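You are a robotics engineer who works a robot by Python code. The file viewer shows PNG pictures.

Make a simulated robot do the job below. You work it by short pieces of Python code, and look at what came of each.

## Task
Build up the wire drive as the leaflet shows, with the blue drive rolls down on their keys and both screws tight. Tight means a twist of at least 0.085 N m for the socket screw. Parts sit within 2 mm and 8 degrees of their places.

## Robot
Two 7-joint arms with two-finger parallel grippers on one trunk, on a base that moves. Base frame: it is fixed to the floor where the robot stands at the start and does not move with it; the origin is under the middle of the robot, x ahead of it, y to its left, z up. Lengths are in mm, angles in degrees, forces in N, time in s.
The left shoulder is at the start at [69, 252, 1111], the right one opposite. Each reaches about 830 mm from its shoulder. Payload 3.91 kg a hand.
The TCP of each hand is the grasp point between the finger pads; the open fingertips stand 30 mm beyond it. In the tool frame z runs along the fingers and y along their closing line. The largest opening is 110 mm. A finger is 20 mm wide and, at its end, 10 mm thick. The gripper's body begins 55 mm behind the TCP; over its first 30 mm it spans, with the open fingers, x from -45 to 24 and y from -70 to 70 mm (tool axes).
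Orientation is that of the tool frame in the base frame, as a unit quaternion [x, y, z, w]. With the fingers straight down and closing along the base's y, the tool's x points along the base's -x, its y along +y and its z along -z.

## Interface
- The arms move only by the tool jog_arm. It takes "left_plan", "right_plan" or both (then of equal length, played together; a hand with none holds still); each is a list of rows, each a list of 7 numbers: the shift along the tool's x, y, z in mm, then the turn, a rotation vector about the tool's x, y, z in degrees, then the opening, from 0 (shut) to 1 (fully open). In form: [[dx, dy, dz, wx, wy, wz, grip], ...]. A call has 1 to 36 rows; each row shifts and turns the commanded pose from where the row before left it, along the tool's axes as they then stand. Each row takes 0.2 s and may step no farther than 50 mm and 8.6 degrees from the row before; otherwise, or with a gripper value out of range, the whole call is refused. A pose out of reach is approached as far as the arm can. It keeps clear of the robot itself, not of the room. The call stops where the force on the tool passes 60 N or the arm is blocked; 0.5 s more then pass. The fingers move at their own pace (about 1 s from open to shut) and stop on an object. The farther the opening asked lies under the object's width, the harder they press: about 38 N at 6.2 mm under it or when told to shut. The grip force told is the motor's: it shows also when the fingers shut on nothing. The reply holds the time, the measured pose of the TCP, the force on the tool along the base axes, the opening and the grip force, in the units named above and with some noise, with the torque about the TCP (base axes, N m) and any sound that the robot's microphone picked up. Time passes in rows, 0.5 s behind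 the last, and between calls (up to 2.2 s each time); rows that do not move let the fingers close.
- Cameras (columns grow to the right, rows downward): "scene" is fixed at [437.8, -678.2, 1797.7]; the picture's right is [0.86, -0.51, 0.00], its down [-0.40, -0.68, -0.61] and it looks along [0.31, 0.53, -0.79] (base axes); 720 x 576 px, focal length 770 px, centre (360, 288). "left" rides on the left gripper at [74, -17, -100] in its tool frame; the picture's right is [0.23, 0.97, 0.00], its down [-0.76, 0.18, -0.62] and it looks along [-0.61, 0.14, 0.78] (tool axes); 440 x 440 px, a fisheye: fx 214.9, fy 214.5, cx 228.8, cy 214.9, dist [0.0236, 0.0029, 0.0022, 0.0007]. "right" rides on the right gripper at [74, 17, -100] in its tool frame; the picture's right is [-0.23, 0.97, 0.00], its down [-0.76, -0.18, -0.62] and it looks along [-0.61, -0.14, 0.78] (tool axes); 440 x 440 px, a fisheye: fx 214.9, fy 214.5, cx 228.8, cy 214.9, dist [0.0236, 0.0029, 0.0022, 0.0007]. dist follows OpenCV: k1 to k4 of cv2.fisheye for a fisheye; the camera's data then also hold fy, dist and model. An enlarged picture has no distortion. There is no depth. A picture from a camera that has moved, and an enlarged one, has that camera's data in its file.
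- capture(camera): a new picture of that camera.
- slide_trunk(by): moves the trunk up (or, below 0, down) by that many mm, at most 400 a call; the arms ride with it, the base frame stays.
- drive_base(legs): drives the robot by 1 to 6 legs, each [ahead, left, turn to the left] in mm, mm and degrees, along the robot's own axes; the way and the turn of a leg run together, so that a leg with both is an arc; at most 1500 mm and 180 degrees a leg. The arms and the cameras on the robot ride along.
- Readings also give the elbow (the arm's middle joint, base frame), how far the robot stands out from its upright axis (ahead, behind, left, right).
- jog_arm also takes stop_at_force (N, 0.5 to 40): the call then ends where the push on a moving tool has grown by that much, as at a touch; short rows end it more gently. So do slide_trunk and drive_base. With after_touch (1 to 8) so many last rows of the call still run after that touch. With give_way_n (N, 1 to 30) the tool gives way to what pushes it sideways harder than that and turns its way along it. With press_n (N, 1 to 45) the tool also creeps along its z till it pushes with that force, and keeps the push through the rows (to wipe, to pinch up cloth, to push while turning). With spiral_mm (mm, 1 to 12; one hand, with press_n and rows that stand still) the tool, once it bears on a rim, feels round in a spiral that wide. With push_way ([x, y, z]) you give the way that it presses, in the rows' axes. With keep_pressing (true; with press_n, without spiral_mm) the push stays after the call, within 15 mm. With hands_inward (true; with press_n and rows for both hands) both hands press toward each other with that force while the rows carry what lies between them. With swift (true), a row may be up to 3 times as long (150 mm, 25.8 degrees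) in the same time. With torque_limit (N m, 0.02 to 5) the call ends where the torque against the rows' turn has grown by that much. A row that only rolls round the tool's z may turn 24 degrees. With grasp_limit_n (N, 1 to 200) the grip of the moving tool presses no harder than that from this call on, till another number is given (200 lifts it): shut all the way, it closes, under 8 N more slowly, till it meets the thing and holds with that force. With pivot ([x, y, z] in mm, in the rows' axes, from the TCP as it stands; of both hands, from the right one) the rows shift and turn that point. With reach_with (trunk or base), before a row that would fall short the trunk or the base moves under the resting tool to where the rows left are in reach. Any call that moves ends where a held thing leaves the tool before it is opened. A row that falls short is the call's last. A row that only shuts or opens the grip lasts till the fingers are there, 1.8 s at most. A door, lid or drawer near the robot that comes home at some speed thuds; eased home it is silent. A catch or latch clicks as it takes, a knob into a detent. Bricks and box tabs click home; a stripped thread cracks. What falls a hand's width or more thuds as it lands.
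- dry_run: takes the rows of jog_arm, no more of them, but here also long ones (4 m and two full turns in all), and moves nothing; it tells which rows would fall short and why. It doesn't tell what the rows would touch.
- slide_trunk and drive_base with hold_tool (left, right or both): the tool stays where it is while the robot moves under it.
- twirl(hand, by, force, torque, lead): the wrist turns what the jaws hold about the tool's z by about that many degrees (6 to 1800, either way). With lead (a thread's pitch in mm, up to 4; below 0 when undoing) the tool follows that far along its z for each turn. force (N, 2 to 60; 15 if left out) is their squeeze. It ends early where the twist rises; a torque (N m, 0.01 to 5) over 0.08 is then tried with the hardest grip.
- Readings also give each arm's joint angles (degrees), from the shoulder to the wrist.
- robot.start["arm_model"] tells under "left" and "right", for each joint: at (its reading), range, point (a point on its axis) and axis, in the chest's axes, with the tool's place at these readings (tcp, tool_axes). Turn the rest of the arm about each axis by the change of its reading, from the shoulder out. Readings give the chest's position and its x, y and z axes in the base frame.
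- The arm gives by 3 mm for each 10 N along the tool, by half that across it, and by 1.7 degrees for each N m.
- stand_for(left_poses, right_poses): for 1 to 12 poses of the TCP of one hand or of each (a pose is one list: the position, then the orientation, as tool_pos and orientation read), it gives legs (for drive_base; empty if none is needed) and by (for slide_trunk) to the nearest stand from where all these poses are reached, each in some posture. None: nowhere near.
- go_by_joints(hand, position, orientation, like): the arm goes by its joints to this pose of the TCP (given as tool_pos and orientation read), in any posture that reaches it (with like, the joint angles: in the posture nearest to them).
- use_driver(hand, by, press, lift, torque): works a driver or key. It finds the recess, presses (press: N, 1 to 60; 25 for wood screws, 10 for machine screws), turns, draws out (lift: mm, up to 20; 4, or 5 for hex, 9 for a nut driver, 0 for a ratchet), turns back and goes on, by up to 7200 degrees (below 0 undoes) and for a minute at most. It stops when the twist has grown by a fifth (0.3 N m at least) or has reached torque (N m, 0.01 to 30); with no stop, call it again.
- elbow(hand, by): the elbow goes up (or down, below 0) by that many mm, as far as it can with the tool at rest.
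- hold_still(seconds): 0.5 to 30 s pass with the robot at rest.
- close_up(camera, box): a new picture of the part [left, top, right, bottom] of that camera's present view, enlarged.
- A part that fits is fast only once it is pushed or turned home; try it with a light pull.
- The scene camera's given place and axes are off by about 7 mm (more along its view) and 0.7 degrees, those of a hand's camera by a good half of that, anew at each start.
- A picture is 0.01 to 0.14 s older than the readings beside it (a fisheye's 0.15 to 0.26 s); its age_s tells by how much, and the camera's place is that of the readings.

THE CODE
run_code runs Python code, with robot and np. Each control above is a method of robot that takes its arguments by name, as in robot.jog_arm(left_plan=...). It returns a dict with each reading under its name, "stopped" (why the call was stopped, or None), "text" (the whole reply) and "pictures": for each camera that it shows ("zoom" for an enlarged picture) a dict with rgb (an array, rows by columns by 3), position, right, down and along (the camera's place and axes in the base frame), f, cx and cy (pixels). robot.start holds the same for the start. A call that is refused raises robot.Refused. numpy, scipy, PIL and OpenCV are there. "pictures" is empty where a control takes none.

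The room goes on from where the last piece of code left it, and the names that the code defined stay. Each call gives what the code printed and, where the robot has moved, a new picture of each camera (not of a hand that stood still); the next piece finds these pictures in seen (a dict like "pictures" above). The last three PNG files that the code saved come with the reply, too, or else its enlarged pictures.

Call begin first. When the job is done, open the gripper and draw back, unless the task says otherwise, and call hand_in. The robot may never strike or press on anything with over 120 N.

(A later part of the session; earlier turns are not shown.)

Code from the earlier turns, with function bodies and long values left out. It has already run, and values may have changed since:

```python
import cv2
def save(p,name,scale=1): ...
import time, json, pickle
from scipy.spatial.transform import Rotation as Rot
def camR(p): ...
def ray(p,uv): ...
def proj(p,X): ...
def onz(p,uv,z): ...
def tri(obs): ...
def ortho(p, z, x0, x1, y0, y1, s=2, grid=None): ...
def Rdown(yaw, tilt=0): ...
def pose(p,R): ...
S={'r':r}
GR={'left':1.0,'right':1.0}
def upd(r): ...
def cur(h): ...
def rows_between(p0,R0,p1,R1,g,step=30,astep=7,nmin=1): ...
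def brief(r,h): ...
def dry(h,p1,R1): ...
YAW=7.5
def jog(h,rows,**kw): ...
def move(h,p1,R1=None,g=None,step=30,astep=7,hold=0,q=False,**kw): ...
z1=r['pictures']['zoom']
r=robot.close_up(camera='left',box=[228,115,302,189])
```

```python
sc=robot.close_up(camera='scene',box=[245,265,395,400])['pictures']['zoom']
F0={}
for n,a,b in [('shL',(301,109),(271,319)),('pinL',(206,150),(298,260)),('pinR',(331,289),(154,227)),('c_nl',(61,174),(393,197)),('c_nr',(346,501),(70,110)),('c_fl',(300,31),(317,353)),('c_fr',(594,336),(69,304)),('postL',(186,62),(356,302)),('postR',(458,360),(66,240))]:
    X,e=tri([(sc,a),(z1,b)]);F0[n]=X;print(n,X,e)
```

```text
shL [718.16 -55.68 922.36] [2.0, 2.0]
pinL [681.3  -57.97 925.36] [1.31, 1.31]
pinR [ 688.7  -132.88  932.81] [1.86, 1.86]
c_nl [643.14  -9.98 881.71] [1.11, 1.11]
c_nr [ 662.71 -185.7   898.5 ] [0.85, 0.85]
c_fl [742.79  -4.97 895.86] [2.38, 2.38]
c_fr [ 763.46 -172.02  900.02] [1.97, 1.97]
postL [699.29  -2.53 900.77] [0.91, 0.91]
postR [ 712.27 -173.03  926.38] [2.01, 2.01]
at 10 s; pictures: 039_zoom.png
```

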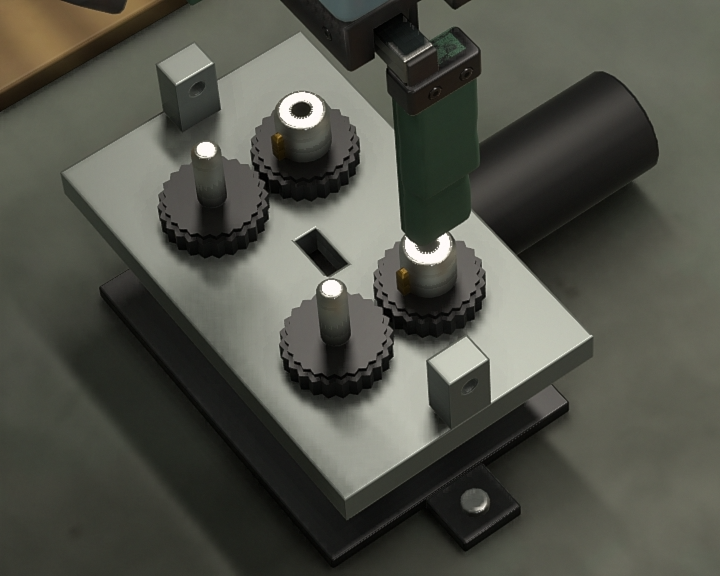

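```python
CAL={k:np.zeros(6) for k in ('left','right','scene')}
def fix(p,cam,c=None):
    c=CAL[cam] if c is None else c
    q=dict(p);M=camR(p)
    U,_,Vt=np.linalg.svd(M);M=U@Vt
    q['position']=np.array(p['position'])+M@c[:3]
    M2=M@Rot.from_rotvec(np.radians(c[3:6])).as_matrix()
    q['right'],q['down'],q['along']=M2[:,0],M2[:,1],M2[:,2]
    q['raw']=p;q['cam']=cam
    return q
def grab(cam): return fix(robot.capture(camera=cam)['pictures'][cam],cam)
def look(cam,X,half,base=None):
    b=base or grab(cam)
    X=np.array(X,float)
    d=X-b['position'];d/=np.linalg.norm(d)
    a=np.cross(d,b['down']);a/=np.linalg.norm(a);c=np.cross(d,a)
    uv=proj(b,np.array([X+half*a,X-half*a,X+half*c,X-half*c]))
    lo=uv.min(0);hi=uv.max(0);H,W=b['rgb'].shape[:2]
    box=[max(0,lo[0]),max(0,lo[1]),min(W,hi[0]),min(H,hi[1])]
    return fix(robot.close_up(camera=cam,box=[float(x) for x in box])['pictures']['zoom'],cam)
FE={'shL':[718,-56,925],'shR':[728,-131,925],'pinL':[682,-60,932],'pinR':[692,-135,932]}
VIEWS=[]
def view(h,p,R):
    r=move(h,p,R,hold=3)
    b=grab(h);v={'hand':h,'base':b,'r':{k:x for k,x in r.items() if k!='pictures'}}
    v['all']=look(h,[705,-95,905],100,b)
    v['L']=look(h,[700,-58,925],34,b);v['R']=look(h,[710,-133,925],34,b)
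    VIEWS.append(v);return v
for p,yaw,t in [([730,-95,1000],7.5,0),([700,-50,1010],50,0),([700,-60,1000],95,0),([690,-80,1070],7.5,-20),([715,-120,1000],-40,0),([700,-120,1000],-80,0)]:
    R=Rdown(yaw,t);d=dry('left',p,R)
    if 'every row' not in d: print(p,yaw,d);continue
    view('left',p,R)
def sheet(ims,name,cols=3,s=1):
    ims=[np.asarray(i['rgb'] if isinstance(i,dict) else i).astype(np.uint8) for i in ims]
    h=max(i.shape[0] for i in ims);w=max(i.shape[1] for i in ims);n=len(ims);rows=(n+cols-1)//cols
    o=np.zeros((rows*h,min(n,cols)*w,3),np.uint8)
    for k,i in enumerate(ims):o[k//cols*h:k//cols*h+i.shape[0],k%cols*w:k%cols*w+i.shape[1]]=i
    save({'rgb':o},name,s)
sheet([v['all'] for v in VIEWS],'a.png');sheet([v['L'] for v in VIEWS],'b.png')
```

```text
left t 10.7 p [ 728.6  -94.6 1001.9] rpy [0.   0.   7.45] F [ 0.65 -0.07  0.01] M [ 0.02 -0.01  0.01] open 110.1 0.0 stop: None
    left joints allow a turn about the tool's z of: [240.0, -100.0]
left t 12.8 p [ 702.7  -49.6 1009.5] rpy [ 0.16 -0.2  50.16] F [-0.36  0.08  0.25] M [-0.01  0.02 -0.02] open 110.1 0.0 stop: None
    left joints allow a turn about the tool's z of: [290.0, -80.0]
left t 14.9 p [ 698.1  -60.3 1002.5] rpy [-0.07  0.25 95.11] F [ 0.21 -0.13 -0.14] M [ 0.01 -0.02  0.  ] open 110.1 0.1 stop: None
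    left joints allow a turn about the tool's z of: [330.0, -10.0]
left t 18.2 p [ 690.7  -81.1 1067.5] rpy [  0.11 -19.97   7.31] F [-0.24  0.01  0.38] M [-0.02  0.01 -0.04] open 110.1 0.1 stop: None
    left joints allow a turn about the tool's z of: [250.0, -80.0]
left t 20.5 p [ 714.6 -120.  1000.5] rpy [ -0.28  -0.22 -39.77] F [ 0.38 -0.28 -0.25] M [0.03 0.01 0.04] open 110.1 0.1 stop: None
    left joints allow a turn about the tool's z of: [200.0, -150.0]
left t 22.4 p [ 701.3 -119.7 1000.5] rpy [  0.     0.   -80.02] F [ 0.08 -0.22  0.29] M [-0.02  0.01 -0.02] open 110.1 0.0 stop: None
    left joints allow a turn about the tool's z of: [160.0, -200.0]
at 22 s; pictures: scene, left, a.png, b.png
```

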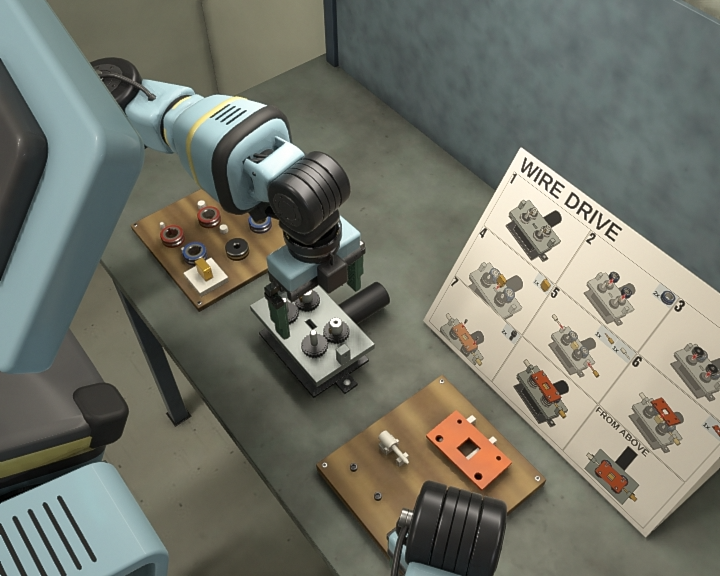

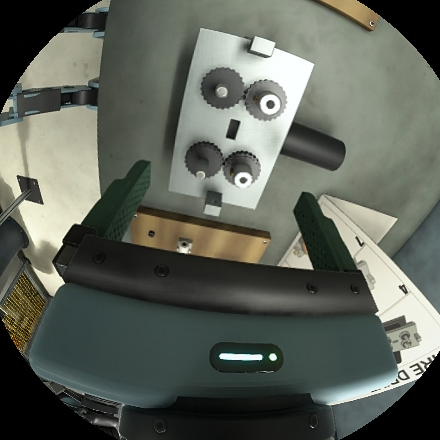

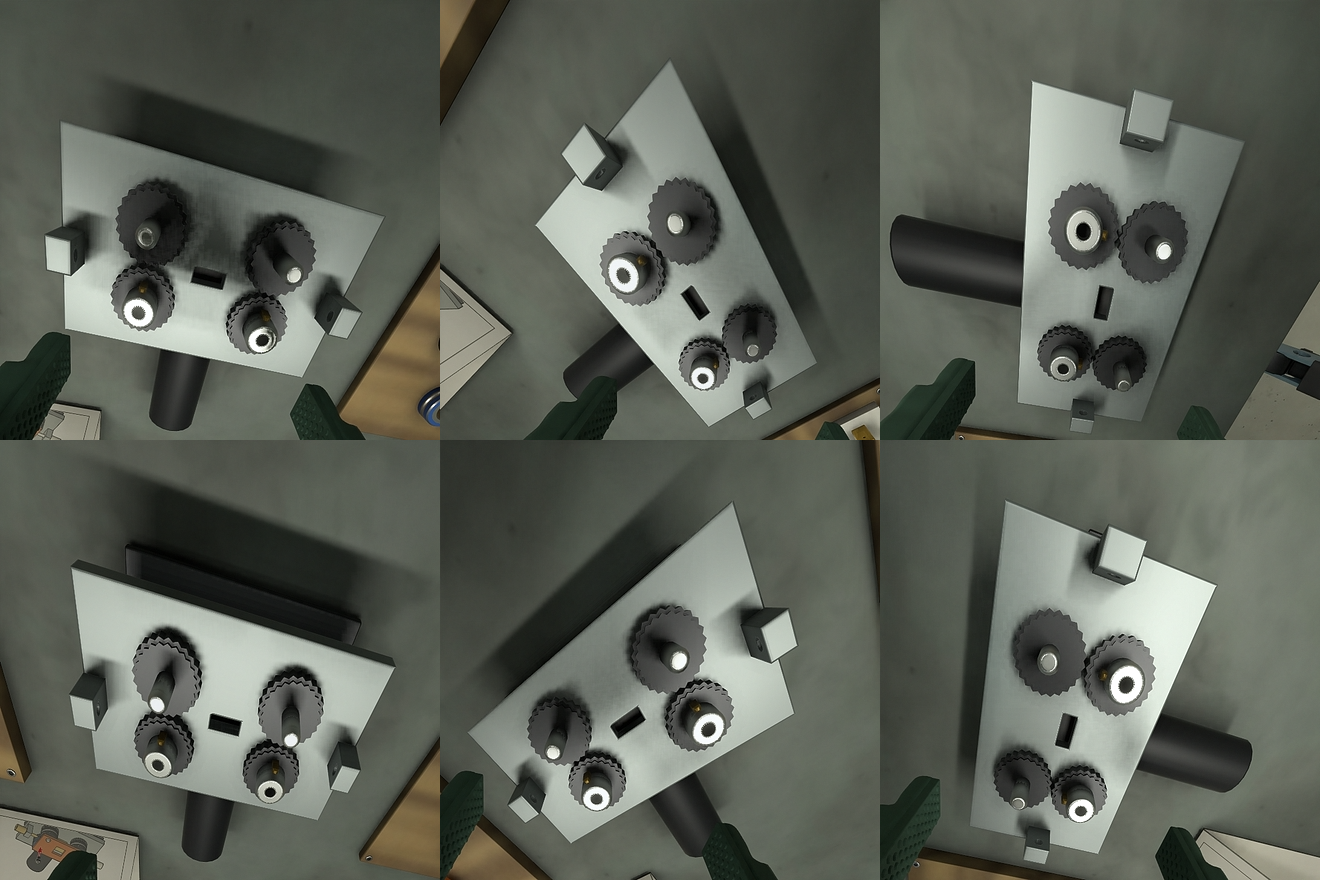

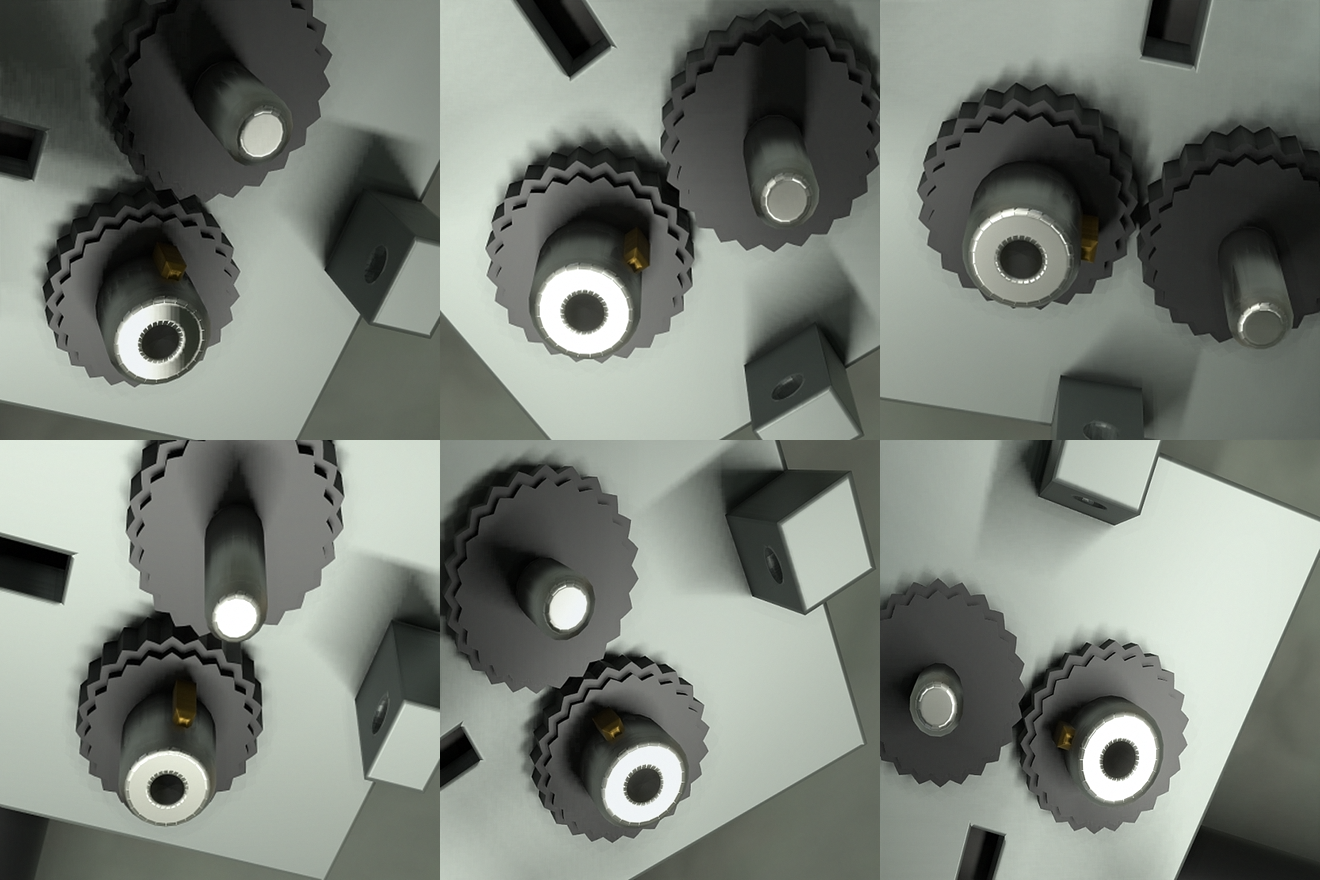

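```python
from scipy.optimize import least_squares
picks=[dict(c_nr=(61,122),c_nl=(384,216),c_fl=(304,377),c_fr=(65,328),shR=(138,313),shL=(262,340),pinR=(146,237),pinL=(293,274)),
dict(c_nr=(670,60),c_fr=(536,225),c_fl=(709,427),c_nl=(816,361),shR=(623,273),pinR=(676,223),shL=(703,377),pinL=(752,350)),
dict(c_fr=(1032,81),c_nr=(1244,142),c_nl=(1142,421),c_fl=(1018,402),shR=(1083,231),pinR=(1164,250),shL=(1063,368),pinL=(1123,385)),
dict(c_nr=(71,568),c_nl=(395,666),c_fl=(318,820),c_fr=(96,768),shR=(157,764),pinR=(157,704),shL=(270,792),pinL=(291,740)),
dict(c_nl=(733,501),c_fl=(794,713),c_fr=(571,843),c_nr=(468,733),shL=(708,728),pinL=(678,661),shR=(596,797),pinR=(553,751)),
dict(c_nl=(1005,500),c_fl=(1217,585),c_fr=(1098,853),c_nr=(971,826),shL=(1126,684),pinL=(1048,661),shR=(1080,810),pinR=(1018,803))]
OBS=[]
for v,pk in zip(VIEWS,picks):
    for n,uv in pk.items(): OBS.append((v['all'],n,(uv[0]%440,uv[1]%440),1.0))
def BA(OBS,F,cams,fixed=(),verbose=True):
    names=sorted(set(o[1] for o in OBS)-set(fixed))
    x0=np.concatenate([CAL[c] for c in cams]+[F[n] for n in names])
    def res(x):
        cal=dict(CAL);cal.update({c:x[6*i:6*i+6] for i,c in enumerate(cams)})
        P=dict(F);P.update({n:x[6*len(cams)+3*i:6*len(cams)+3*i+3] for i,n in enumerate(names)})
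        out=[];cache={}
        for p,n,uv,w in OBS:
            if id(p) not in cache: cache[id(p)]=fix(p['raw'],p['cam'],cal[p['cam']])
            q=cache[id(p)]
            dist=np.linalg.norm(P[n]-q['position'])
            out+=list((proj(q,P[n])-uv)*(np.dot(P[n]-q['position'],q['along']))/q['f']*w)
        for c in cams: out+=list(cal[c][:3]/8*0.2)+list(cal[c][3:]/0.8*0.2)
        return np.array(out)
    s=least_squares(res,x0,loss='soft_l1',f_scale=0.4)
    x=s.x
    for i,c in enumerate(cams):CAL[c]=x[6*i:6*i+6].copy()
    for i,n in enumerate(names):F[n]=x[6*len(cams)+3*i:6*len(cams)+3*i+3].copy()
    e=res(x)[:2*len(OBS)].reshape(-1,2)
    if verbose:
        print({c:CAL[c] for c in cams},'rms mm',np.sqrt((e**2).mean()))
        for n in names:print(n,F[n])
    return e
F=dict(F0);F['shR']=np.array([728,-131,925.])
e=BA(OBS,F,['left']);print(e.reshape(6,-1))
```

```text
{'left': array([ 3.02, -2.48, -1.02,  0.32, -0.52,  0.31])} rms mm 0.45647684037601405
c_fl [735.07 -10.06 908.93]
c_fr [ 757.2  -170.54  905.92]
c_nl [638.16 -22.36 907.87]
c_nr [ 659.   -182.2   908.41]
pinL [674.72 -63.73 943.35]
pinR [ 682.92 -132.37  943.59]
shL [711.3  -59.05 934.25]
shR [ 720.13 -128.14  933.54]
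[[-0.08 -0.11  0.43 -0.09 -0.74  0.47  0.04  0.01 -0.03 -0.61  0.22  0.03  0.06 -0.16  0.39  0.77]
 [-0.14  0.06  0.46 -0.24  0.38 -0.87  1.05  0.26  0.56  0.52 -0.11  0.03  0.1   0.12  0.24 -0.22]
 [-0.46  0.34 -0.62 -0.26 -0.12 -0.35  0.83  0.13 -0.09  0.   -0.47  0.79  0.21  0.07  0.09 -0.04]
 [ 0.11  0.59 -1.05  0.08 -0.66 -0.09  0.07 -0.48  0.2  -0.3  -0.21 -0.13 -0.36 -0.43 -0.74 -0.07]
 [-1.08 -0.06  0.13  0.1  -0.63  0.25 -0.77 -0.38 -0.19  0.41 -0.11 -0.32 -0.57  0.79 -0.8   0.18]
 [ 0.49 -0.15  0.51 -0.37  1.2   0.86 -0.45 -0.19  0.55 -0.15  0.74  0.03  0.74  0.43  0.1  -0.07]]
at 22 s; pictures: none, as the robot has not moved
```

```python
for v in VIEWS:
    ps=[v[k]['raw'] for k in ('base','all','L','R')]
    R0=Rot.from_matrix(camR(ps[0]))
    print([p['position'] for p in ps],[np.degrees((R0.inv()*Rot.from_matrix(camR(p))).as_rotvec()) for p in ps[1:]])
    Rt=Rot.from_quat(v['r']['left_orientation']);print('   mount',Rt.inv().apply(ps[0]['position']-np.array(v['r']['left_tool_pos'])),[(p['f'],p['cx'],p['cy']) for p in ps[1:]])
def BA2(OBS,F,free):
    names=sorted(set(o[1] for o in OBS));ids=[]
    for o in OBS:
        if id(o[0]) not in ids: ids.append(id(o[0]))
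    def res(x):
        P={n:x[6+3*i:9+3*i] for i,n in enumerate(names)};y=x[6+3*len(names):]
        out=[]
        for p,n,uv,w in OBS:
            k=ids.index(id(p));q=fix(p['raw'],p['cam'],x[:6])
            if free=='f': q['f']=q['f']*(1+y[0]/100)
            if free=='pos': q['position']=q['position']+y[3*k:3*k+3]
            out+=list((proj(q,P[n])-uv)*(np.dot(P[n]-q['position'],q['along']))/q['f']*w)
        return np.array(out+list(y*0.05)+list(x[:6]*0.02))
    ny={'f':1,'pos':3*len(ids)}[free]
    s=least_squares(res,np.concatenate([CAL['left']]+[F[n] for n in names]+[np.zeros(ny)]))
    x=s.x;print(free,x[:6],np.sqrt((s.fun[:2*len(OBS)]**2).mean()));print(x[6:6+3*len(names)].reshape(-1,3));print(x[6+3*len(names):])
BA2(OBS,F,'f');BA2(OBS,F,'pos')
```

```text
[array([ 657.7, -122.7, 1101.7]), array([ 657.7, -122.7, 1101.7]), array([ 657.7, -122.7, 1101.7]), array([ 657.7, -122.7, 1101.7])] [array([0., 0., 0.]), array([0., 0., 0.]), array([0., 0., 0.])]
   mount [ 73.95 -18.67 -99.8 ] [(317.5, 192.3, 419.4), (1012.0, -63.1, 593.6), (920.9, 392.4, 660.6)]
[array([ 668.1, -118.7, 1110.3]), array([ 668.1, -118.7, 1110.3]), array([ 668.1, -118.7, 1110.3]), array([ 668.1, -118.7, 1110.3])] [array([0., 0., 0.]), array([0., 0., 0.]), array([0., 0., 0.])]
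   mount [  74.87  -17.42 -101.11] [(280.1, 284.4, 453.0), (1128.2, 231.4, 611.9), (669.2, 451.0, 766.2)]
[array([ 722.4, -133. , 1102. ]), array([ 722.4, -133. , 1102. ]), array([ 722.4, -133. , 1102. ]), array([ 722.4, -133. , 1102. ])] [array([0., 0., 0.]), array([0., 0., 0.]), array([0., 0., 0.])]
   mount [ 75.   -17.86 -99.16] [(291.5, 207.1, 438.2), (1154.3, 236.5, 533.0), (674.6, 154.4, 773.3)]
[array([ 589.6, -112.2, 1137.7]), array([ 589.6, -112.2, 1137.7]), array([ 589.6, -112.2, 1137.7]), array([ 589.6, -112.2, 1137.7])] [array([0., 0., 0.]), array([0., 0., 0.]), array([0., 0., 0.])]
   mount [  74.    -17.78 -101.61] [(354.5, 233.2, 508.1), (1170.6, 45.3, 863.2), (1037.3, 462.1, 893.2)]
[array([ 647. ,  -85.6, 1100.1]), array([ 647. ,  -85.6, 1100.1]), array([ 647. ,  -85.6, 1100.1]), array([ 647. ,  -85.6, 1100.1])] [array([0., 0., 0.]), array([0., 0., 0.]), array([0., 0., 0.])]
   mount [ 73.57 -17.3  -99.8 ] [(315.4, 164.4, 417.7), (813.6, -64.9, 675.6), (1131.5, 303.5, 533.8)]
[array([ 671.7,  -51.4, 1099.9]), array([ 671.7,  -51.4, 1099.9]), array([ 671.7,  -51.4, 1099.9]), array([ 671.7,  -51.4, 1099.9])] [array([0., 0., 0.]), array([0., 0., 0.]), array([0., 0., 0.])]
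   mount [ 72.4  -17.32 -99.4 ] [(310.9, 179.5, 421.5), (731.5, 82.1, 735.0), (1204.6, 197.4, 473.2)]
f [ 3.13 -2.9   0.08  0.28 -0.58  0.37] 0.4469976688560259
[[ 735.23   -9.95  908.41]
 [ 756.83 -170.54  905.72]
 [ 638.31  -22.15  907.26]
 [ 658.88 -182.03  908.02]
 [ 674.64  -63.75  942.96]
 [ 682.94 -132.37  942.94]
 [ 711.27  -59.08  933.87]
 [ 720.04 -128.16  933.01]]
[-0.52]
pos [ 3.53 -4.46 25.71  0.15 -0.27  0.56] 0.18503456877450875
[[ 717.53  -38.3   957.17]
 [ 730.96 -142.61  956.52]
 [ 654.25  -46.36  956.66]
 [ 667.7  -150.2   957.79]
 [ 677.95  -73.57  979.6 ]
 [ 683.31 -118.29  979.97]
 [ 701.87  -70.52  973.74]
 [ 707.4  -115.49  973.63]]
[ -3.6    3.56   3.51   0.97  -4.64   0.31  -6.76   1.57   2.75  13.97  -1.42 -16.03  -1.29   2.21   4.59  -3.3   -1.29   4.87]
at 22 s; pictures: none, as the robot has not moved
```

```python
MOUNT={'left':np.array([74,-17,-100.]),'right':np.array([74,17,-100.])}
CAL0={k:v.copy() for k,v in CAL.items()}
O2=[]
for v,pk in zip(VIEWS,picks):
    raw=dict(v['all']['raw']);Rt=Rot.from_quat(v['r']['left_orientation'])
    print(Rt.inv().apply(camR(raw).T).ravel().round(4))
    raw['position']=np.array(v['r']['left_tool_pos'])+Rt.apply(MOUNT['left'])
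    q=fix(raw,'left')
    for n,uv in pk.items(): O2.append((q,n,(uv[0]%440,uv[1]%440),1.0))
F2=dict(F);e=BA(O2,F2,['left'])
for i in range(8):
    r=upd(robot.hold_still(seconds=0.5 if i<4 else 3));b=grab('left')['raw'];b2=grab('right')['raw']
    Rt=Rot.from_quat(r['left_orientation']);R2=Rot.from_quat(r['right_orientation'])
    print(r['time'],r['left_tool_pos'],b['position']-Rt.apply(MOUNT['left']),r['right_tool_pos'],b2['position']-R2.apply(MOUNT['right']),r['chest position'],r['robot x, y, heading'])
```

```text
[ 0.23  0.97  0.   -0.76  0.18 -0.62 -0.61  0.14  0.78]
[ 0.23  0.97 -0.   -0.76  0.18 -0.62 -0.61  0.14  0.78]
[ 0.23  0.97 -0.   -0.76  0.18 -0.62 -0.61  0.14  0.78]
[ 0.23  0.97 -0.   -0.76  0.18 -0.62 -0.61  0.14  0.78]
[ 0.23  0.97  0.   -0.76  0.18 -0.62 -0.61  0.14  0.78]
[ 0.23  0.97  0.   -0.76  0.18 -0.62 -0.61  0.14  0.78]
{'left': array([ 2.46, -3.42,  1.96,  0.43, -0.39,  0.4 ])} rms mm 0.49141543031713125
c_fl [734.48  -9.91 908.63]
c_fr [ 755.39 -167.8   907.01]
c_nl [638.83 -22.23 908.36]
c_nr [ 659.51 -179.61  908.3 ]
pinL [674.62 -63.36 943.77]
pinR [ 683.   -130.56  943.48]
shL [710.67 -58.64 934.51]
shR [ 719.17 -126.47  933.89]
22.9 [701.5, -119.8, 1000.1] [ 701.19 -121.51  999.43] [620.4, -518.3, 998.9] [ 622.47 -518.31  999.5 ] [256.7, -126.2, 1125.3] [203.7, -130.8, 7.7]
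23.4 [701.5, -119.9, 1000.0] [ 701.19 -121.61  999.33] [620.4, -518.3, 998.9] [ 622.47 -518.31  999.5 ] [256.7, -126.2, 1125.3] [203.7, -130.8, 7.7]
23.9 [701.5, -119.9, 1000.0] [ 701.19 -121.61  999.43] [620.4, -518.3, 998.9] [ 622.47 -518.31  999.5 ] [256.7, -126.2, 1125.3] [203.7, -130.8, 7.7]
24.4 [701.5, -119.9, 1000.1] [ 701.19 -121.61  999.43] [620.4, -518.3, 998.9] [ 622.47 -518.31  999.5 ] [256.7, -126.2, 1125.3] [203.7, -130.8, 7.7]
27.4 [701.5, -119.9, 1000.1] [ 701.19 -121.61  999.43] [620.4, -518.3, 998.9] [ 622.47 -518.31  999.5 ] [256.7, -126.2, 1125.3] [203.7, -130.8, 7.7]
30.4 [701.5, -119.9, 1000.1] [ 701.19 -121.61  999.43] [620.4, -518.3, 998.9] [ 622.47 -518.31  999.5 ] [256.7, -126.2, 1125.3] [203.7, -130.8, 7.7]
33.5 [701.5, -119.9, 1000.1] [ 701.19 -121.61  999.43] [620.4, -518.3, 998.9] [ 622.47 -518.31  999.5 ] [256.7, -126.2, 1125.3] [203.7, -130.8, 7.7]
36.5 [701.5, -119.9, 1000.1] [ 701.19 -121.61  999.43] [620.4, -518.3, 998.9] [ 622.47 -518.31  999.5 ] [256.7, -126.2, 1125.3] [203.7, -130.8, 7.7]
at 36 s; pictures: scene
```

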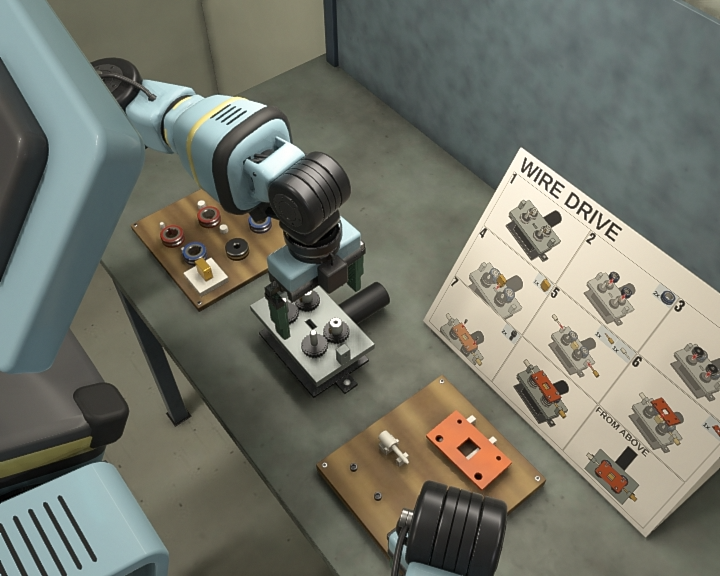

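```python
CAL.update(CAL0)
t0=time.time()
r=move('left',[735,-95,1000],Rdown(YAW),hold=5)
T=[]
for d in [(0,0,0),(3,0,0),(-3,0,0),(0,3,0),(0,-3,0),(0,0,-3),(0,0,3),(0,30,0),(0,-30,0),(0,0,0),(0.5,0,0),(0.5,0,0),(-1,0,0)]:
    r=jog('left',[[*map(float,d),0,0,0,1.0]]+[[0,0,0,0,0,0,1.0]]*4)
    b=grab('left');z=fix(robot.close_up(camera='left',box=[150,40,290,180])['pictures']['zoom'],'left')
    Rt=Rot.from_quat(r['left_orientation'])
    g=cv2.cvtColor(z['rgb'],cv2.COLOR_RGB2GRAY).astype(np.float32)
    if not T: g0=g
    sh=cv2.phaseCorrelate(g0[130:400,40:400],g[130:400,40:400])[0]
    T.append((d,r,z))
    print(d,np.array(r['left_tool_pos']),b['raw']['position']-Rt.apply(MOUNT['left']),np.array(sh),r['left_orientation'],np.array(r['chest position']))
print(time.time()-t0)
```

```text
left t 40.1 p [733.8 -94.2 999.9] rpy [ 0.34 -0.14  7.34] F [ 0.21 -0.14  0.  ] M [0.05 0.01 0.01] open 110.1 0.1 stop: None
    left joints allow a turn about the tool's z of: [240.0, -120.0]
(0, 0, 0) [ 733.8  -94.2 1000. ] [734.28 -96.08 999.58] [0. 0.] [-0.064, 0.998, 0.003, 0.001] [ 254.3 -127.2 1128. ]
(3, 0, 0) [ 729.6  -95.  1001.2] [ 730.48  -95.88 1001.48] [-1.16  7.96] [-0.064, 0.998, 0.003, 0.001] [ 254.2 -127.2 1128. ]
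(-3, 0, 0) [ 734.   -94.3 1000.9] [ 734.08  -95.18 1000.68] [1.68 0.45] [-0.064, 0.998, 0.003, 0.001] [ 254.3 -127.2 1128. ]
(0, 3, 0) [ 734.2  -90.3 1000. ] [ 733.78  -92.18 1001.28] [-7.79 -1.8 ] [-0.064, 0.998, 0.003, 0.001] [ 254.3 -127.2 1128. ]
(0, -3, 0) [ 733.9  -93.  1001.3] [734.28 -95.58 999.98] [-1.17 -1.13] [-0.064, 0.998, 0.003, 0.001] [ 254.3 -127.2 1128. ]
(0, 0, -3) [ 734.2  -93.9 1004.2] [ 734.38  -94.88 1003.88] [-0.02 -4.84] [-0.064, 0.998, 0.003, 0.001] [ 256.1 -128.2 1124.6]
(0, 0, 3) [ 732.8  -94.2 1000.6] [ 735.28  -94.68 1001.38] [-1.51 -1.51] [-0.064, 0.998, 0.003, 0.001] [ 256.1 -128.1 1124.6]
(0, 30, 0) [ 732.7  -63.1 1002.6] [ 731.98  -66.58 1002.38] [-87.48 -29.24] [-0.064, 0.998, 0.003, 0.001] [ 256.1 -128.3 1124.6]
(0, -30, 0) [ 735.3  -94.9 1002.1] [ 736.28  -96.68 1002.08] [ 1.24 -5.41] [-0.064, 0.998, 0.003, 0.001] [ 256.1 -128.3 1124.6]
(0, 0, 0) [ 735.3  -94.6 1002.1] [ 736.28  -96.38 1002.08] [ 1.47 -5.08] [-0.064, 0.998, 0.003, 0.001] [ 256.1 -128.1 1124.6]
(0.5, 0, 0) [ 734.6  -93.  1002.2] [ 735.48  -94.98 1001.98] [-0.64 -3.73] [-0.064, 0.998, 0.003, 0.001] [ 256.1 -128.1 1124.6]
(0.5, 0, 0) [ 734.2  -94.8 1002.8] [ 734.18  -95.88 1003.68] [ 0.48 -1.42] [-0.064, 0.998, 0.003, 0.001] [ 256.1 -128.1 1124.6]
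(-1, 0, 0) [ 734.6  -94.  1000.5] [ 735.28  -94.18 1001.18] [-0.57 -1.83] [-0.064, 0.998, 0.003, 0.001] [ 256.1 -128.1 1124.6]
29.30932354927063
at 55 s; pictures: scene, left, 135_zoom.png, 138_zoom.png, 141_zoom.png
```

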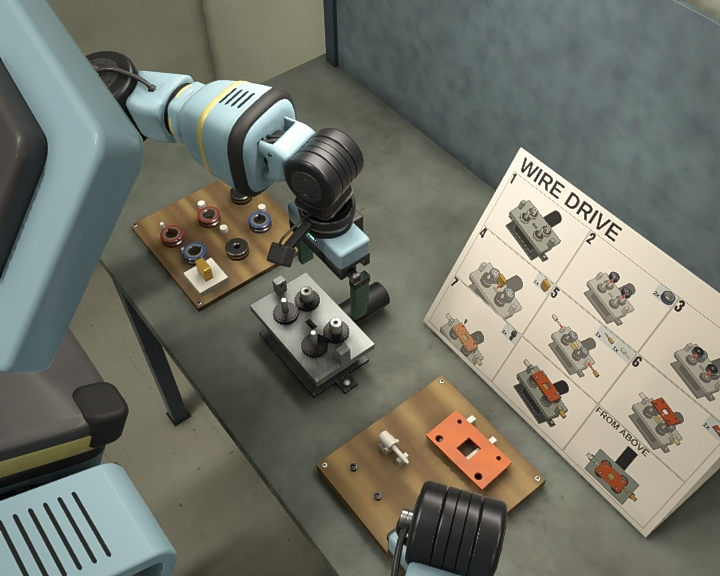

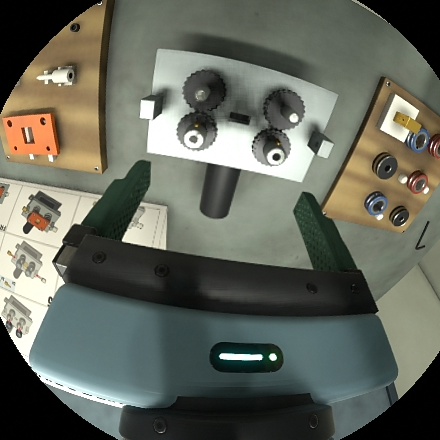

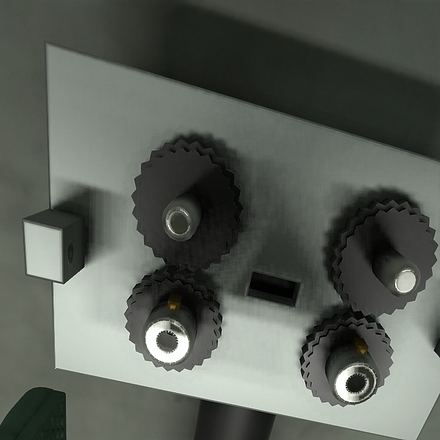

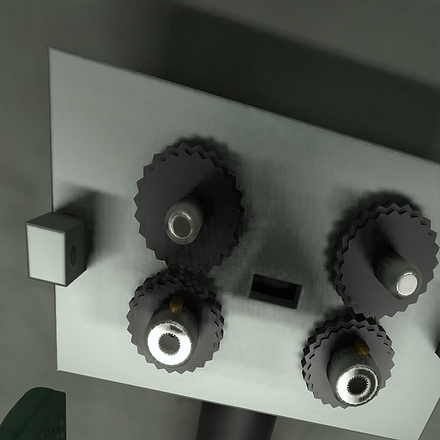

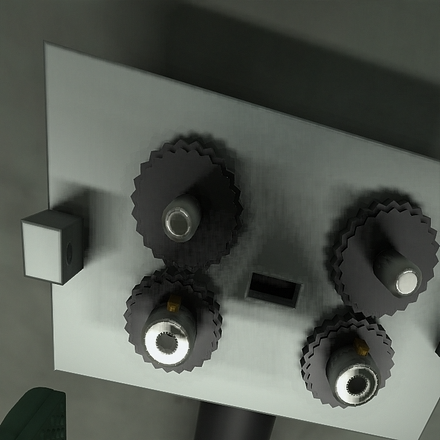

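```python
def frame(o,yaw): return (np.array(o,float),Rot.from_euler('z',yaw,degrees=True))
def orthoF(p,fr,z,hu,hv,s=4,grid=10,c=(0,0)):
    o,R=fr;H=int(2*hu*s);W=int(2*hv*s)
    vv,uu=np.meshgrid(c[1]+hv-np.arange(W)/s,c[0]+hu-np.arange(H)/s)
    X=o+np.stack([uu,vv,np.full_like(uu,z)],-1)@R.as_matrix().T
    uv=proj(p,X).astype(np.float32)
    im=cv2.remap(np.ascontiguousarray(p['rgb']).astype(np.uint8),uv[...,0],uv[...,1],cv2.INTER_CUBIC)
    if grid:
        ov=im.copy()
        for x in np.arange(np.ceil((c[0]-hu)/grid)*grid,c[0]+hu,grid):
            r_=int(round((c[0]+hu-x)*s));cv2.line(ov,(0,r_),(W,r_),(0,255,255),1)
            for I in (im,ov):cv2.putText(I,'%g'%x,(2,r_-2),0,0.35,(255,255,0),1)
        for y in np.arange(np.ceil((c[1]-hv)/grid)*grid,c[1]+hv,grid):
            k=int(round((c[1]+hv-y)*s));cv2.line(ov,(k,0),(k,H),(0,255,255),1)
            for I in (im,ov):cv2.putText(I,'%g'%y,(k+2,12),0,0.35,(255,255,0),1)
        im=cv2.addWeighted(im,0.75,ov,0.25,0)
    return im
def perturb(p,d):
    # d: base-frame shift (mm) and base-frame rotation (deg) about the camera centre
    q=dict(p);q['position']=p['position']+d[:3];M=Rot.from_rotvec(np.radians(d[3:6])).as_matrix()
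    for k in ('right','down','along'):q[k]=M@p[k]
    return q
names=sorted(F)
def res(x):
    P={n:x[6+3*i:9+3*i] for i,n in enumerate(names)};y=x[6+3*len(names):].reshape(-1,6);out=[]
    for k,(v,pk) in enumerate(zip(VIEWS,picks)):
        q=perturb(fix(v['all']['raw'],'left',x[:6]),y[k])
        for n,uv in pk.items(): out+=list((proj(q,P[n])-np.array(uv)%440)/0.6)
        Rt=Rot.from_quat(v['r']['left_orientation']);dt=np.array(v['r']['left_tool_pos'])+Rt.apply(MOUNT['left'])-v['all']['raw']['position']
        out+=list((y[k,:3]-dt/2)/0.5)+list(y[k,3:]/0.1)
    return np.array(out+list(x[:3]/3)+list(x[3:6]/0.4))
s=least_squares(res,np.concatenate([CAL['left']]+[F[n] for n in names]+[np.zeros(36)]))
x=s.x;print(x[:6],np.sqrt((s.fun**2).mean()));Y=x[6+3*len(names):].reshape(-1,6);print(Y)
CAL['left']=x[:6].copy()
for i,n in enumerate(names):F[n]=x[6+3*i:9+3*i].copy()
o=np.mean([F[n] for n in names if n[0]=='c'],0);d=F['c_fl']+F['c_nl']-F['c_fr']-F['c_nr'];yaw=np.degrees(np.arctan2(-d[0],d[1]))
HF=frame(o,yaw);print(o,yaw)
for n in names:print(n,HF[1].inv().apply(F[n]-o))
qs=[perturb(fix(v['all']['raw'],'left'),Y[k]) for k,v in enumerate(VIEWS)]
sheet([orthoF(qs[k],HF,z,55,90,4) for k,z in [(1,0),(4,0),(1,23),(4,23),(2,23),(5,23)]],'a.png',2)
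```

```text
[ 1.64 -2.57 -2.34  0.16 -0.09  0.2 ] 0.745081900366963
[[-0.08  0.7   0.17 -0.01  0.02 -0.09]
 [-0.28  0.58 -0.2   0.    0.08  0.06]
 [-0.34  0.71 -0.5   0.   -0.06  0.08]
 [ 0.28  0.22 -1.05  0.   -0.01 -0.01]
 [-0.32  0.13  0.51 -0.04 -0.02  0.  ]
 [ 0.41  0.92  0.68 -0.   -0.03 -0.04]]
[697.25 -95.54 907.53] 7.819648638885263
c_fl [49.34 81.11  0.71]
c_fr [ 49.6  -81.94  -1.24]
c_nl [-49.34  81.64  -0.37]
c_nr [-49.6  -80.81   0.9 ]
pinL [-18.45  35.09  35.16]
pinR [-19.08 -34.71  35.46]
postL [10924.83 -7886.83 -2048.75]
postR [14850.43 25588.29  -886.11]
shL [18.95 35.04 26.09]
shR [ 18.6  -35.22  25.67]
at 55 s; pictures: a.png
```

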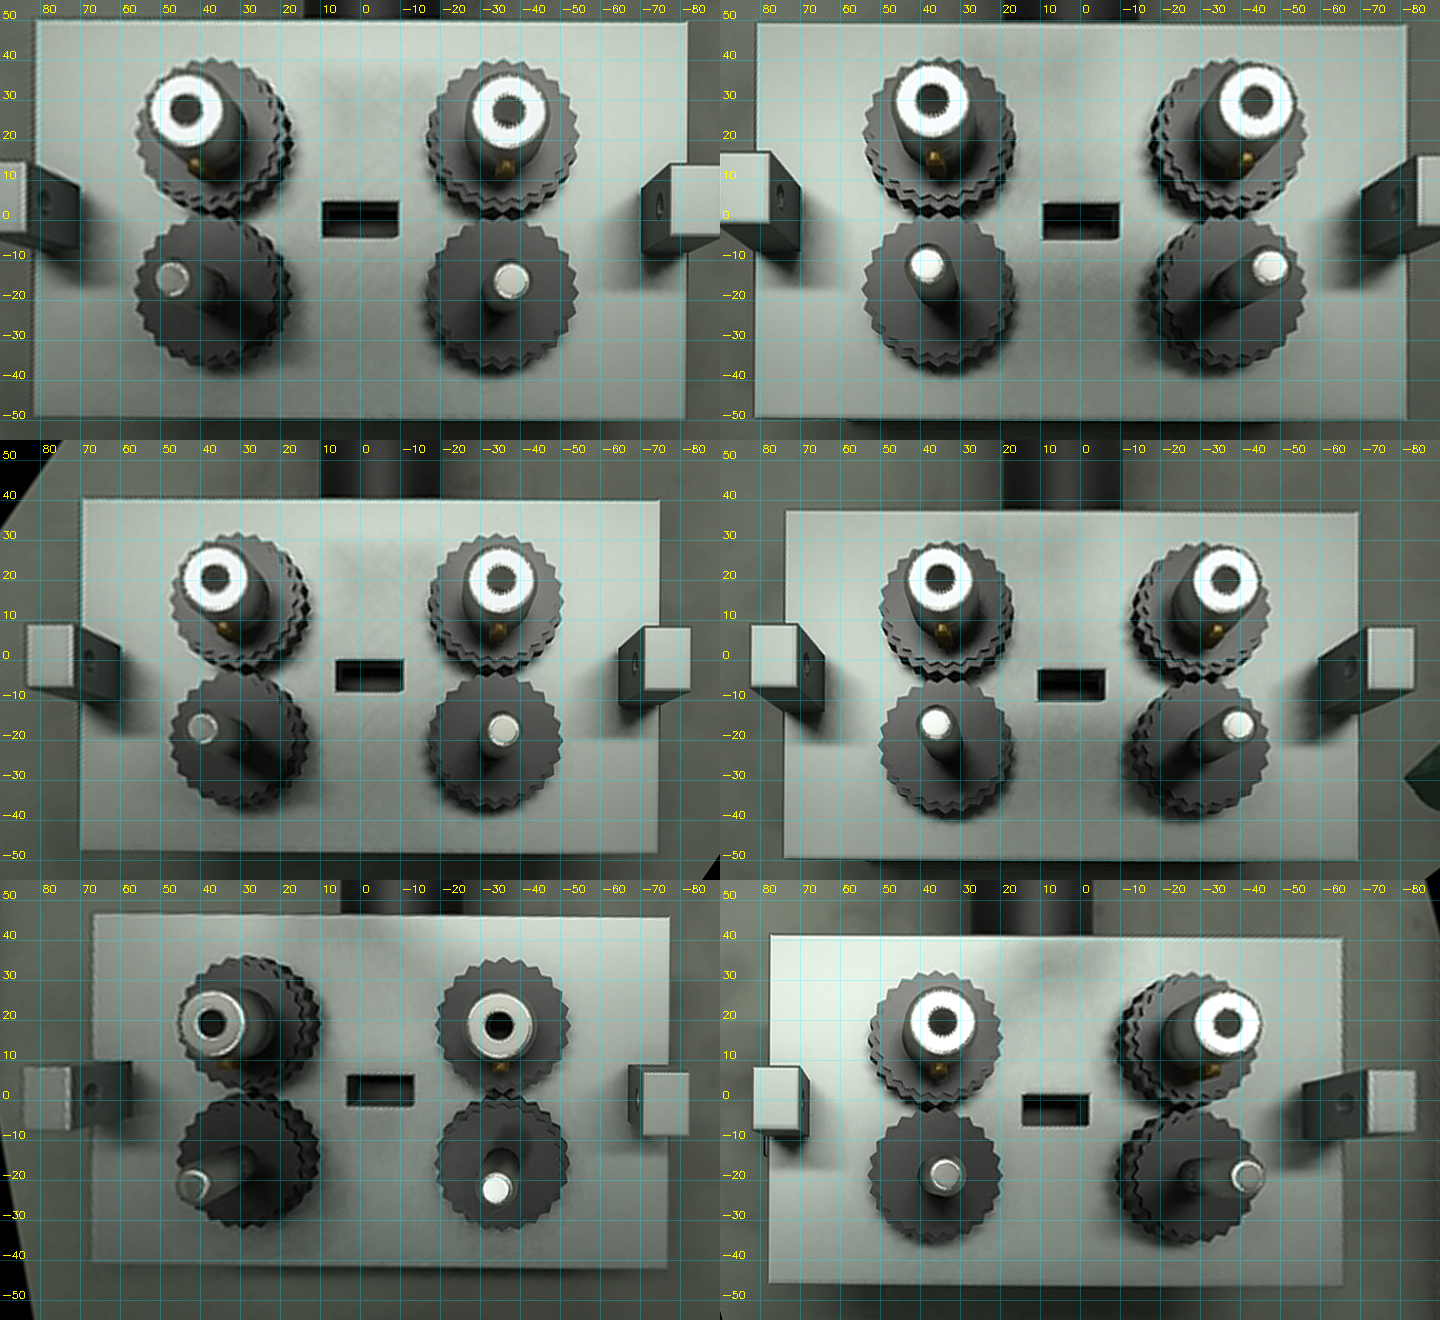

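```python
from scipy.ndimage import map_coordinates, gaussian_filter
def gray(p):
    raw=p['raw']
    if '_g' not in raw: raw['_g']=gaussian_filter(np.sqrt(raw['rgb'].astype(np.float32).mean(2)+4)*16,0.7)
    return raw['_g']
def circ(c,r,n=20,pol=1,a0=0,a1=360):
    a=np.radians(a0+(np.arange(n)+.5)*(a1-a0)/n);N=np.stack([np.cos(a),np.sin(a),0*a],-1)
    return np.array(c,float)+r*N,N,np.stack([-np.sin(a),np.cos(a),0*a],-1),np.full(n,pol)
def seg(a,b,nrm,n,pol,m=0.1):
    a=np.array(a,float);b=np.array(b,float);t=np.linspace(m,1-m,n)[:,None]
    return a+(b-a)*t,np.tile(np.array(nrm,float),(n,1)),np.tile((b-a)/np.linalg.norm(b-a),(n,1)),np.full(n,pol)
def rect(u0,u1,v0,v1,z,nu,nv,pol,m=0.12):
    return [seg([u0,v0,z],[u0,v1,z],[-1,0,0],nv,pol,m),seg([u1,v0,z],[u1,v1,z],[1,0,0],nv,pol,m),seg([u0,v0,z],[u1,v0,z],[0,-1,0],nu,pol,m),seg([u0,v1,z],[u1,v1,z],[0,1,0],nu,pol,m)]
def cat(L): return [np.concatenate([l[i] for l in L]) for i in range(4)]
HP=dict(a=49.6,b=81.5,us=19,vs=35,hs=26,hp=35.3,rh=3.6,rp=3.7,su=4.5,sv=9.5,pu=8,p0=70,p1=82,ph=25)
def hmodel(P=None,parts='plate shaft pin slot post'):
    P=P or HP;L=[];a,b=P['a'],P['b']
    # pol=+1: brighter on the side the normal points to
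    if 'plate' in parts:
        L+=[seg([-a,-b,0],[-a,b,0],[-1,0,0],30,-1,.03),seg([a,-b,0],[a,b,0],[1,0,0],30,-1,.03)]
        for s in (1,-1):
            for t in (1,-1): L+=[seg([t*20,s*b,0],[t*a,s*b,0],[0,s,0],8,-1,.08)]
    for s in (1,-1):
        if 'shaft' in parts:L+=[circ([P['us'],s*P['vs'],P['hs']],P['rh'],16,1)]
        if 'pin' in parts:L+=[circ([-P['us'],s*P['vs'],P['hp']],P['rp'],16,-1)]
        if 'post' in parts:L+=rect(-P['pu'],P['pu'],*sorted([s*P['p0'],s*P['p1']]),P['ph'],4,4,-1,.2)
    if 'slot' in parts:L+=rect(-P['su'],P['su'],-P['sv'],P['sv'],0,3,6,1,.2)
    return cat(L)
def toW(M,fr):
    o,R=fr;return [o+R.apply(M[0]),R.apply(M[1]),R.apply(M[2]),M[3]]
def findedges(p,M,rng,thr=2.0):
    X,N,Tn,pol=M;uv=proj(p,X);t=proj(p,X+0.1*Tn)-uv;t/=np.linalg.norm(t,axis=1)[:,None]
    n=np.stack([-t[:,1],t[:,0]],-1);sg=np.sign(((proj(p,X+0.1*N)-uv)*n).sum(1));n*=sg[:,None]
    ppm=p['f']/np.maximum((X-p['position'])@p['along'],1)
    Rpx=np.maximum(rng*ppm,2.0);K=int(np.ceil(Rpx.max()*2))+2;s=np.arange(-K,K+1)*0.5
    G=gray(p);prof=0
    for o in (-1,0,1):
        pts=uv[:,None]+s[None,:,None]*n[:,None]+o*t[:,None]
        prof=prof+map_coordinates(G,[pts[...,1],pts[...,0]],order=1,mode='nearest')/3
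    d=np.gradient(prof,0.5,axis=1);d=np.where(pol[:,None]==0,np.abs(d),d*pol[:,None])
    dw=d*(np.abs(s)[None]<=Rpx[:,None])*np.exp(-0.5*(s[None]/Rpx[:,None])**2)
    k=np.clip(dw.argmax(1),1,len(s)-2);i=np.arange(len(X))
    a,b,c=d[i,k-1],d[i,k],d[i,k+1];off=np.clip(0.5*(a-c)/np.minimum(a-2*b+c,-1e-6),-1,1)
    ss=s[k]+off*0.5;H,W=G.shape
    ok=(b>thr)&(b>=a)&(b>=c)&(uv[:,0]>4)&(uv[:,1]>4)&(uv[:,0]<W-5)&(uv[:,1]<H-5)&((X-p['position'])@p['along']>10)
    return dict(uv=uv+ss[:,None]*n,n=n,ok=ok,ppm=ppm)
def eres(p,X,E): return (((proj(p,X)-E['uv'])*E['n']).sum(1)/E['ppm'])[E['ok']]
def locate(ps,MW,d0=None,rngs=(2.5,1.2,0.7),sp=1.5,sr=0.4):
    d=np.zeros(6) if d0 is None else d0.copy()
    for rng in rngs:
        Es=[findedges(perturb(p,d),MW,rng) for p in ps]
        f=lambda d:np.concatenate([eres(perturb(p,d),MW[0],E)/0.15 for p,E in zip(ps,Es)]+[d[:3]/sp,d[3:]/sr])
        s=least_squares(f,d,loss='cauchy',f_scale=1.5 if rng<1.5 else 3);d=s.x
    e=s.fun[:-6]*0.15
    return d,float(np.median(np.abs(e))),len(e)
def draw(p,Xs,s=2,col=(255,0,255)):
    im=cv2.resize(np.ascontiguousarray(p['rgb']).astype(np.uint8),None,fx=s,fy=s,interpolation=cv2.INTER_CUBIC)
    for u,v in proj(p,Xs):
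        if abs(u)<5000 and abs(v)<5000: cv2.circle(im,(int(round(((u+.5)*s-.5)*16)),int(round(((v+.5)*s-.5)*16))),16,col,-1,cv2.LINE_AA,4)
    return im
MW=toW(hmodel(),HF);ims=[]
for v in VIEWS:
    ps=[fix(v[k]['raw'],'left') for k in ('all','L','R')]
    v['d'],m,n=locate(ps,MW);print(v['d'],m,n)
    ims.append(draw(perturb(ps[0],v['d']),MW[0],1))
sheet(ims,'a.png',3)
```

```text
[-0.4  -0.74  0.14  0.35 -0.17  0.28] 0.11554686171950845 262
[-0.59 -0.87 -0.48  0.32 -0.02  0.4 ] 0.10594507803857238 287
[ 0.33  0.17 -1.2   0.16  0.1   0.5 ] 0.1326890349451438 255
[-1.12 -1.21 -0.94  0.22 -0.32  0.29] 0.12392719423564019 267
[-1.73  0.16  0.38 -0.02 -0.46  0.22] 0.1037733279712273 280
[-1.69  1.11  0.77  0.   -0.68  0.2 ] 0.10361979629180006 275
at 55 s; pictures: a.png
```

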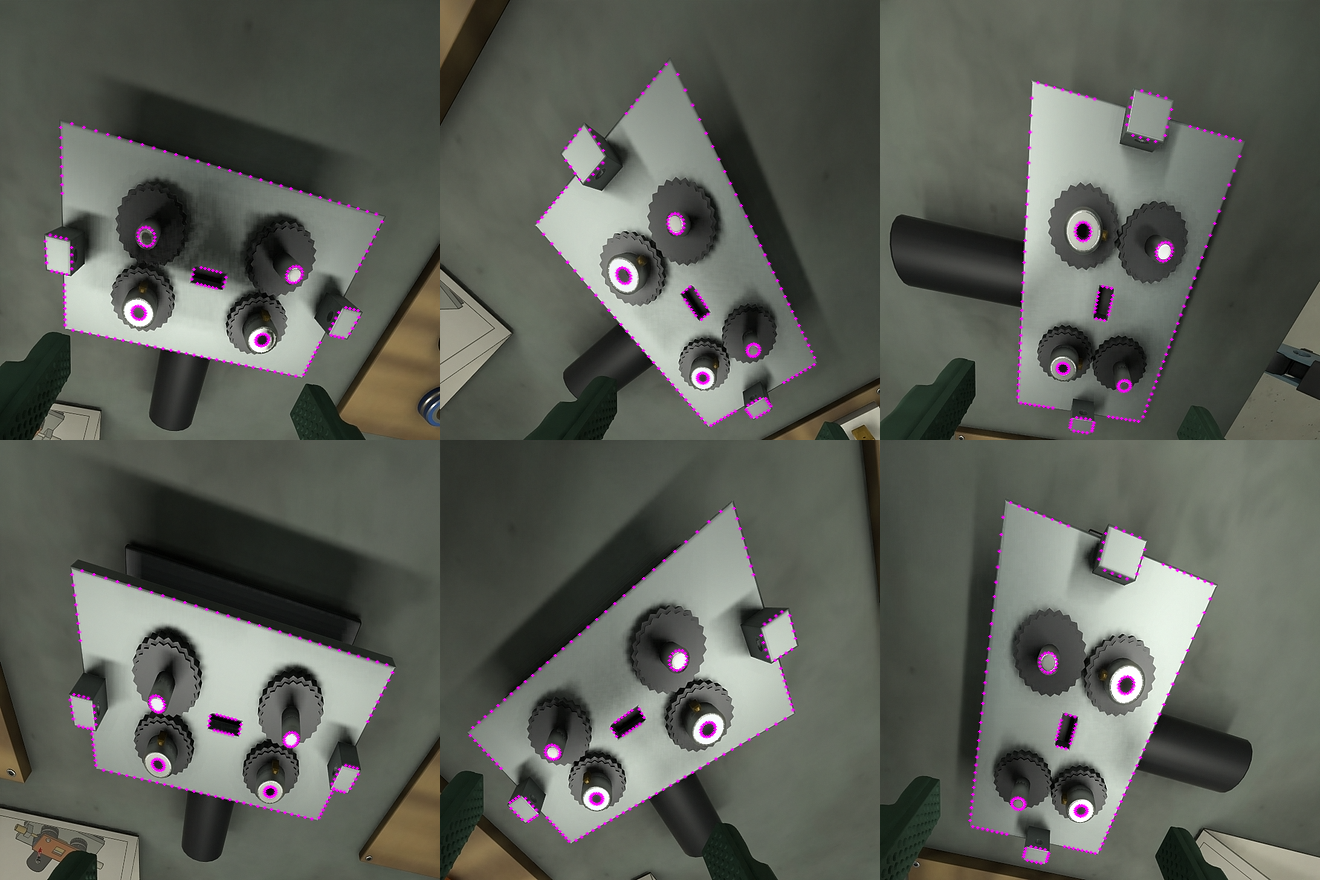

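```python
LB=[]
LBP={'blueA':[619,145,868],'blueB':[739,153,868],'blackA':[681,119,868],'blackB':[739,229,868],'guide':[612,92,880]}
def viewLB(p,R):
    r=move('left',p,R,hold=4);b=grab('left');v={'hand':'left','base':b,'r':{k:x for k,x in r.items() if k!='pictures'}}
    v['all']=look('left',[675,165,860],130,b)
    for n,X in LBP.items(): v[n]=look('left',X,32,b)
    LB.append(v)
viewLB([700,120,1000],Rdown(YAW))
viewLB([690,220,980],Rdown(YAW+80))
viewLB([690,110,980],Rdown(YAW-80))
viewLB([740,160,970],Rdown(YAW))
for p,yaw,t in [([735,-110,1005],7.5,0),([690,-100,1070],7.5,-20),([715,-140,1000],-40,0),([700,-140,1000],-85,0),([670,-130,1010],-130,0),([730,-80,1010],20,0)]:
    R=Rdown(yaw,t);d=dry('right',p,R)
    if 'every row' not in d: print(p,yaw,d);continue
    view('right',p,R)
sheet([v['all'] for v in LB],'a.png',2);sheet([v['all'] for v in VIEWS[6:]],'b.png')
```

```text
left t 57.0 p [700.6 122.3 999.6] rpy [-0.23  0.01  7.45] F [-0.35  0.58  0.13] M [ 0.    0.   -0.03] open 110.1 0.0 stop: None
    left joints allow a turn about the tool's z of: [230.0, -110.0]
left t 60.3 p [689.3 217.1 978.6] rpy [-0.08  0.08 87.57] F [-0.16  0.01 -0.07] M [ 0.   -0.03  0.  ] open 110.1 0.0 stop: None
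    left joints allow a turn about the tool's z of: [300.0, -40.0]
left t 65.8 p [690.4 111.  981.8] rpy [ -0.11   0.34 -72.59] F [-0.27 -0.08  0.07] M [0.03 0.02 0.  ] open 110.1 0.0 stop: None
    left joints allow a turn about the tool's z of: [150.0, -190.0]
left t 69.1 p [737.4 160.7 970.6] rpy [-0.35 -0.09  7.34] F [-0.06 -0.12 -0.11] M [0.02 0.   0.  ] open 110.1 0.1 stop: None
    left joints allow a turn about the tool's z of: [220.0, -120.0]
[735, -110, 1005] 7.5 right hand would fall short: row 9, 10, 11 (row 9: joint 2 at its end (1 is at the shoulder); short by 18.0 mm and 0.0 degrees; another posture of the arm reaches the last pose; with reach_with the robot looks for a place from which the rows are in reach)
[690, -100, 1070] 7.5 right hand would fall short: row 9, 10, 11 (row 9: joint 2 at its end (1 is at the shoulder); short by 5.0 mm and 0.0 degrees; another posture of the arm reaches the last pose; with reach_with the robot looks for a place from which the rows are in reach)
[715, -140, 1000] -40 right hand would fall short: row 9, 10 (row 9: joint 2 at its end (1 is at the shoulder); short by 21.0 mm and 2.0 degrees; another posture of the arm reaches the last pose; with reach_with the robot looks for a place from which the rows are in reach)
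[700, -140, 1000] -85 right hand would fall short: row 11, 12 (row 11: joint 2 at its end (1 is at the shoulder); short by 22.0 mm and 5.0 degrees; another posture of the arm reaches the last pose; with reach_with the robot looks for a place from which the rows are in reach)
[670, -130, 1010] -130 right hand would fall short: row 16, 17, 18 (row 16: joint 2 at its end (1 is at the shoulder); short by 18.0 mm and 6.0 degrees; another posture of the arm reaches the last pose; with reach_with the robot looks for a place from which the rows are in reach)
[730, -80, 1010] 20 right hand would fall short: row 9, 10, 11, 12 (row 9: joint 2 at its end (1 is at the shoulder); short by 10.0 mm and 0.0 degrees; another posture of the arm reaches the last pose; with reach_with the robot looks for a place from which the rows are in reach)
Traceback (most recent call last):
  File "code22", line 17, in <module>
    sheet([v['all'] for v in LB],'a.png',2);sheet([v['all'] for v in VIEWS[6:]],'b.png')
                                            ~~~~~^^^^^^^^^^^^^^^^^^^^^^^^^^^^^^^^^^^^^^^
  File "code15", line 36, in sheet
    h=max(i.shape[0] for i in ims);w=max(i.shape[1] for i in ims);n=len(ims);rows=(n+cols-1)//cols
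ValueError: max() iterable argument is empty
at 69 s; pictures: scene, left, a.png
```

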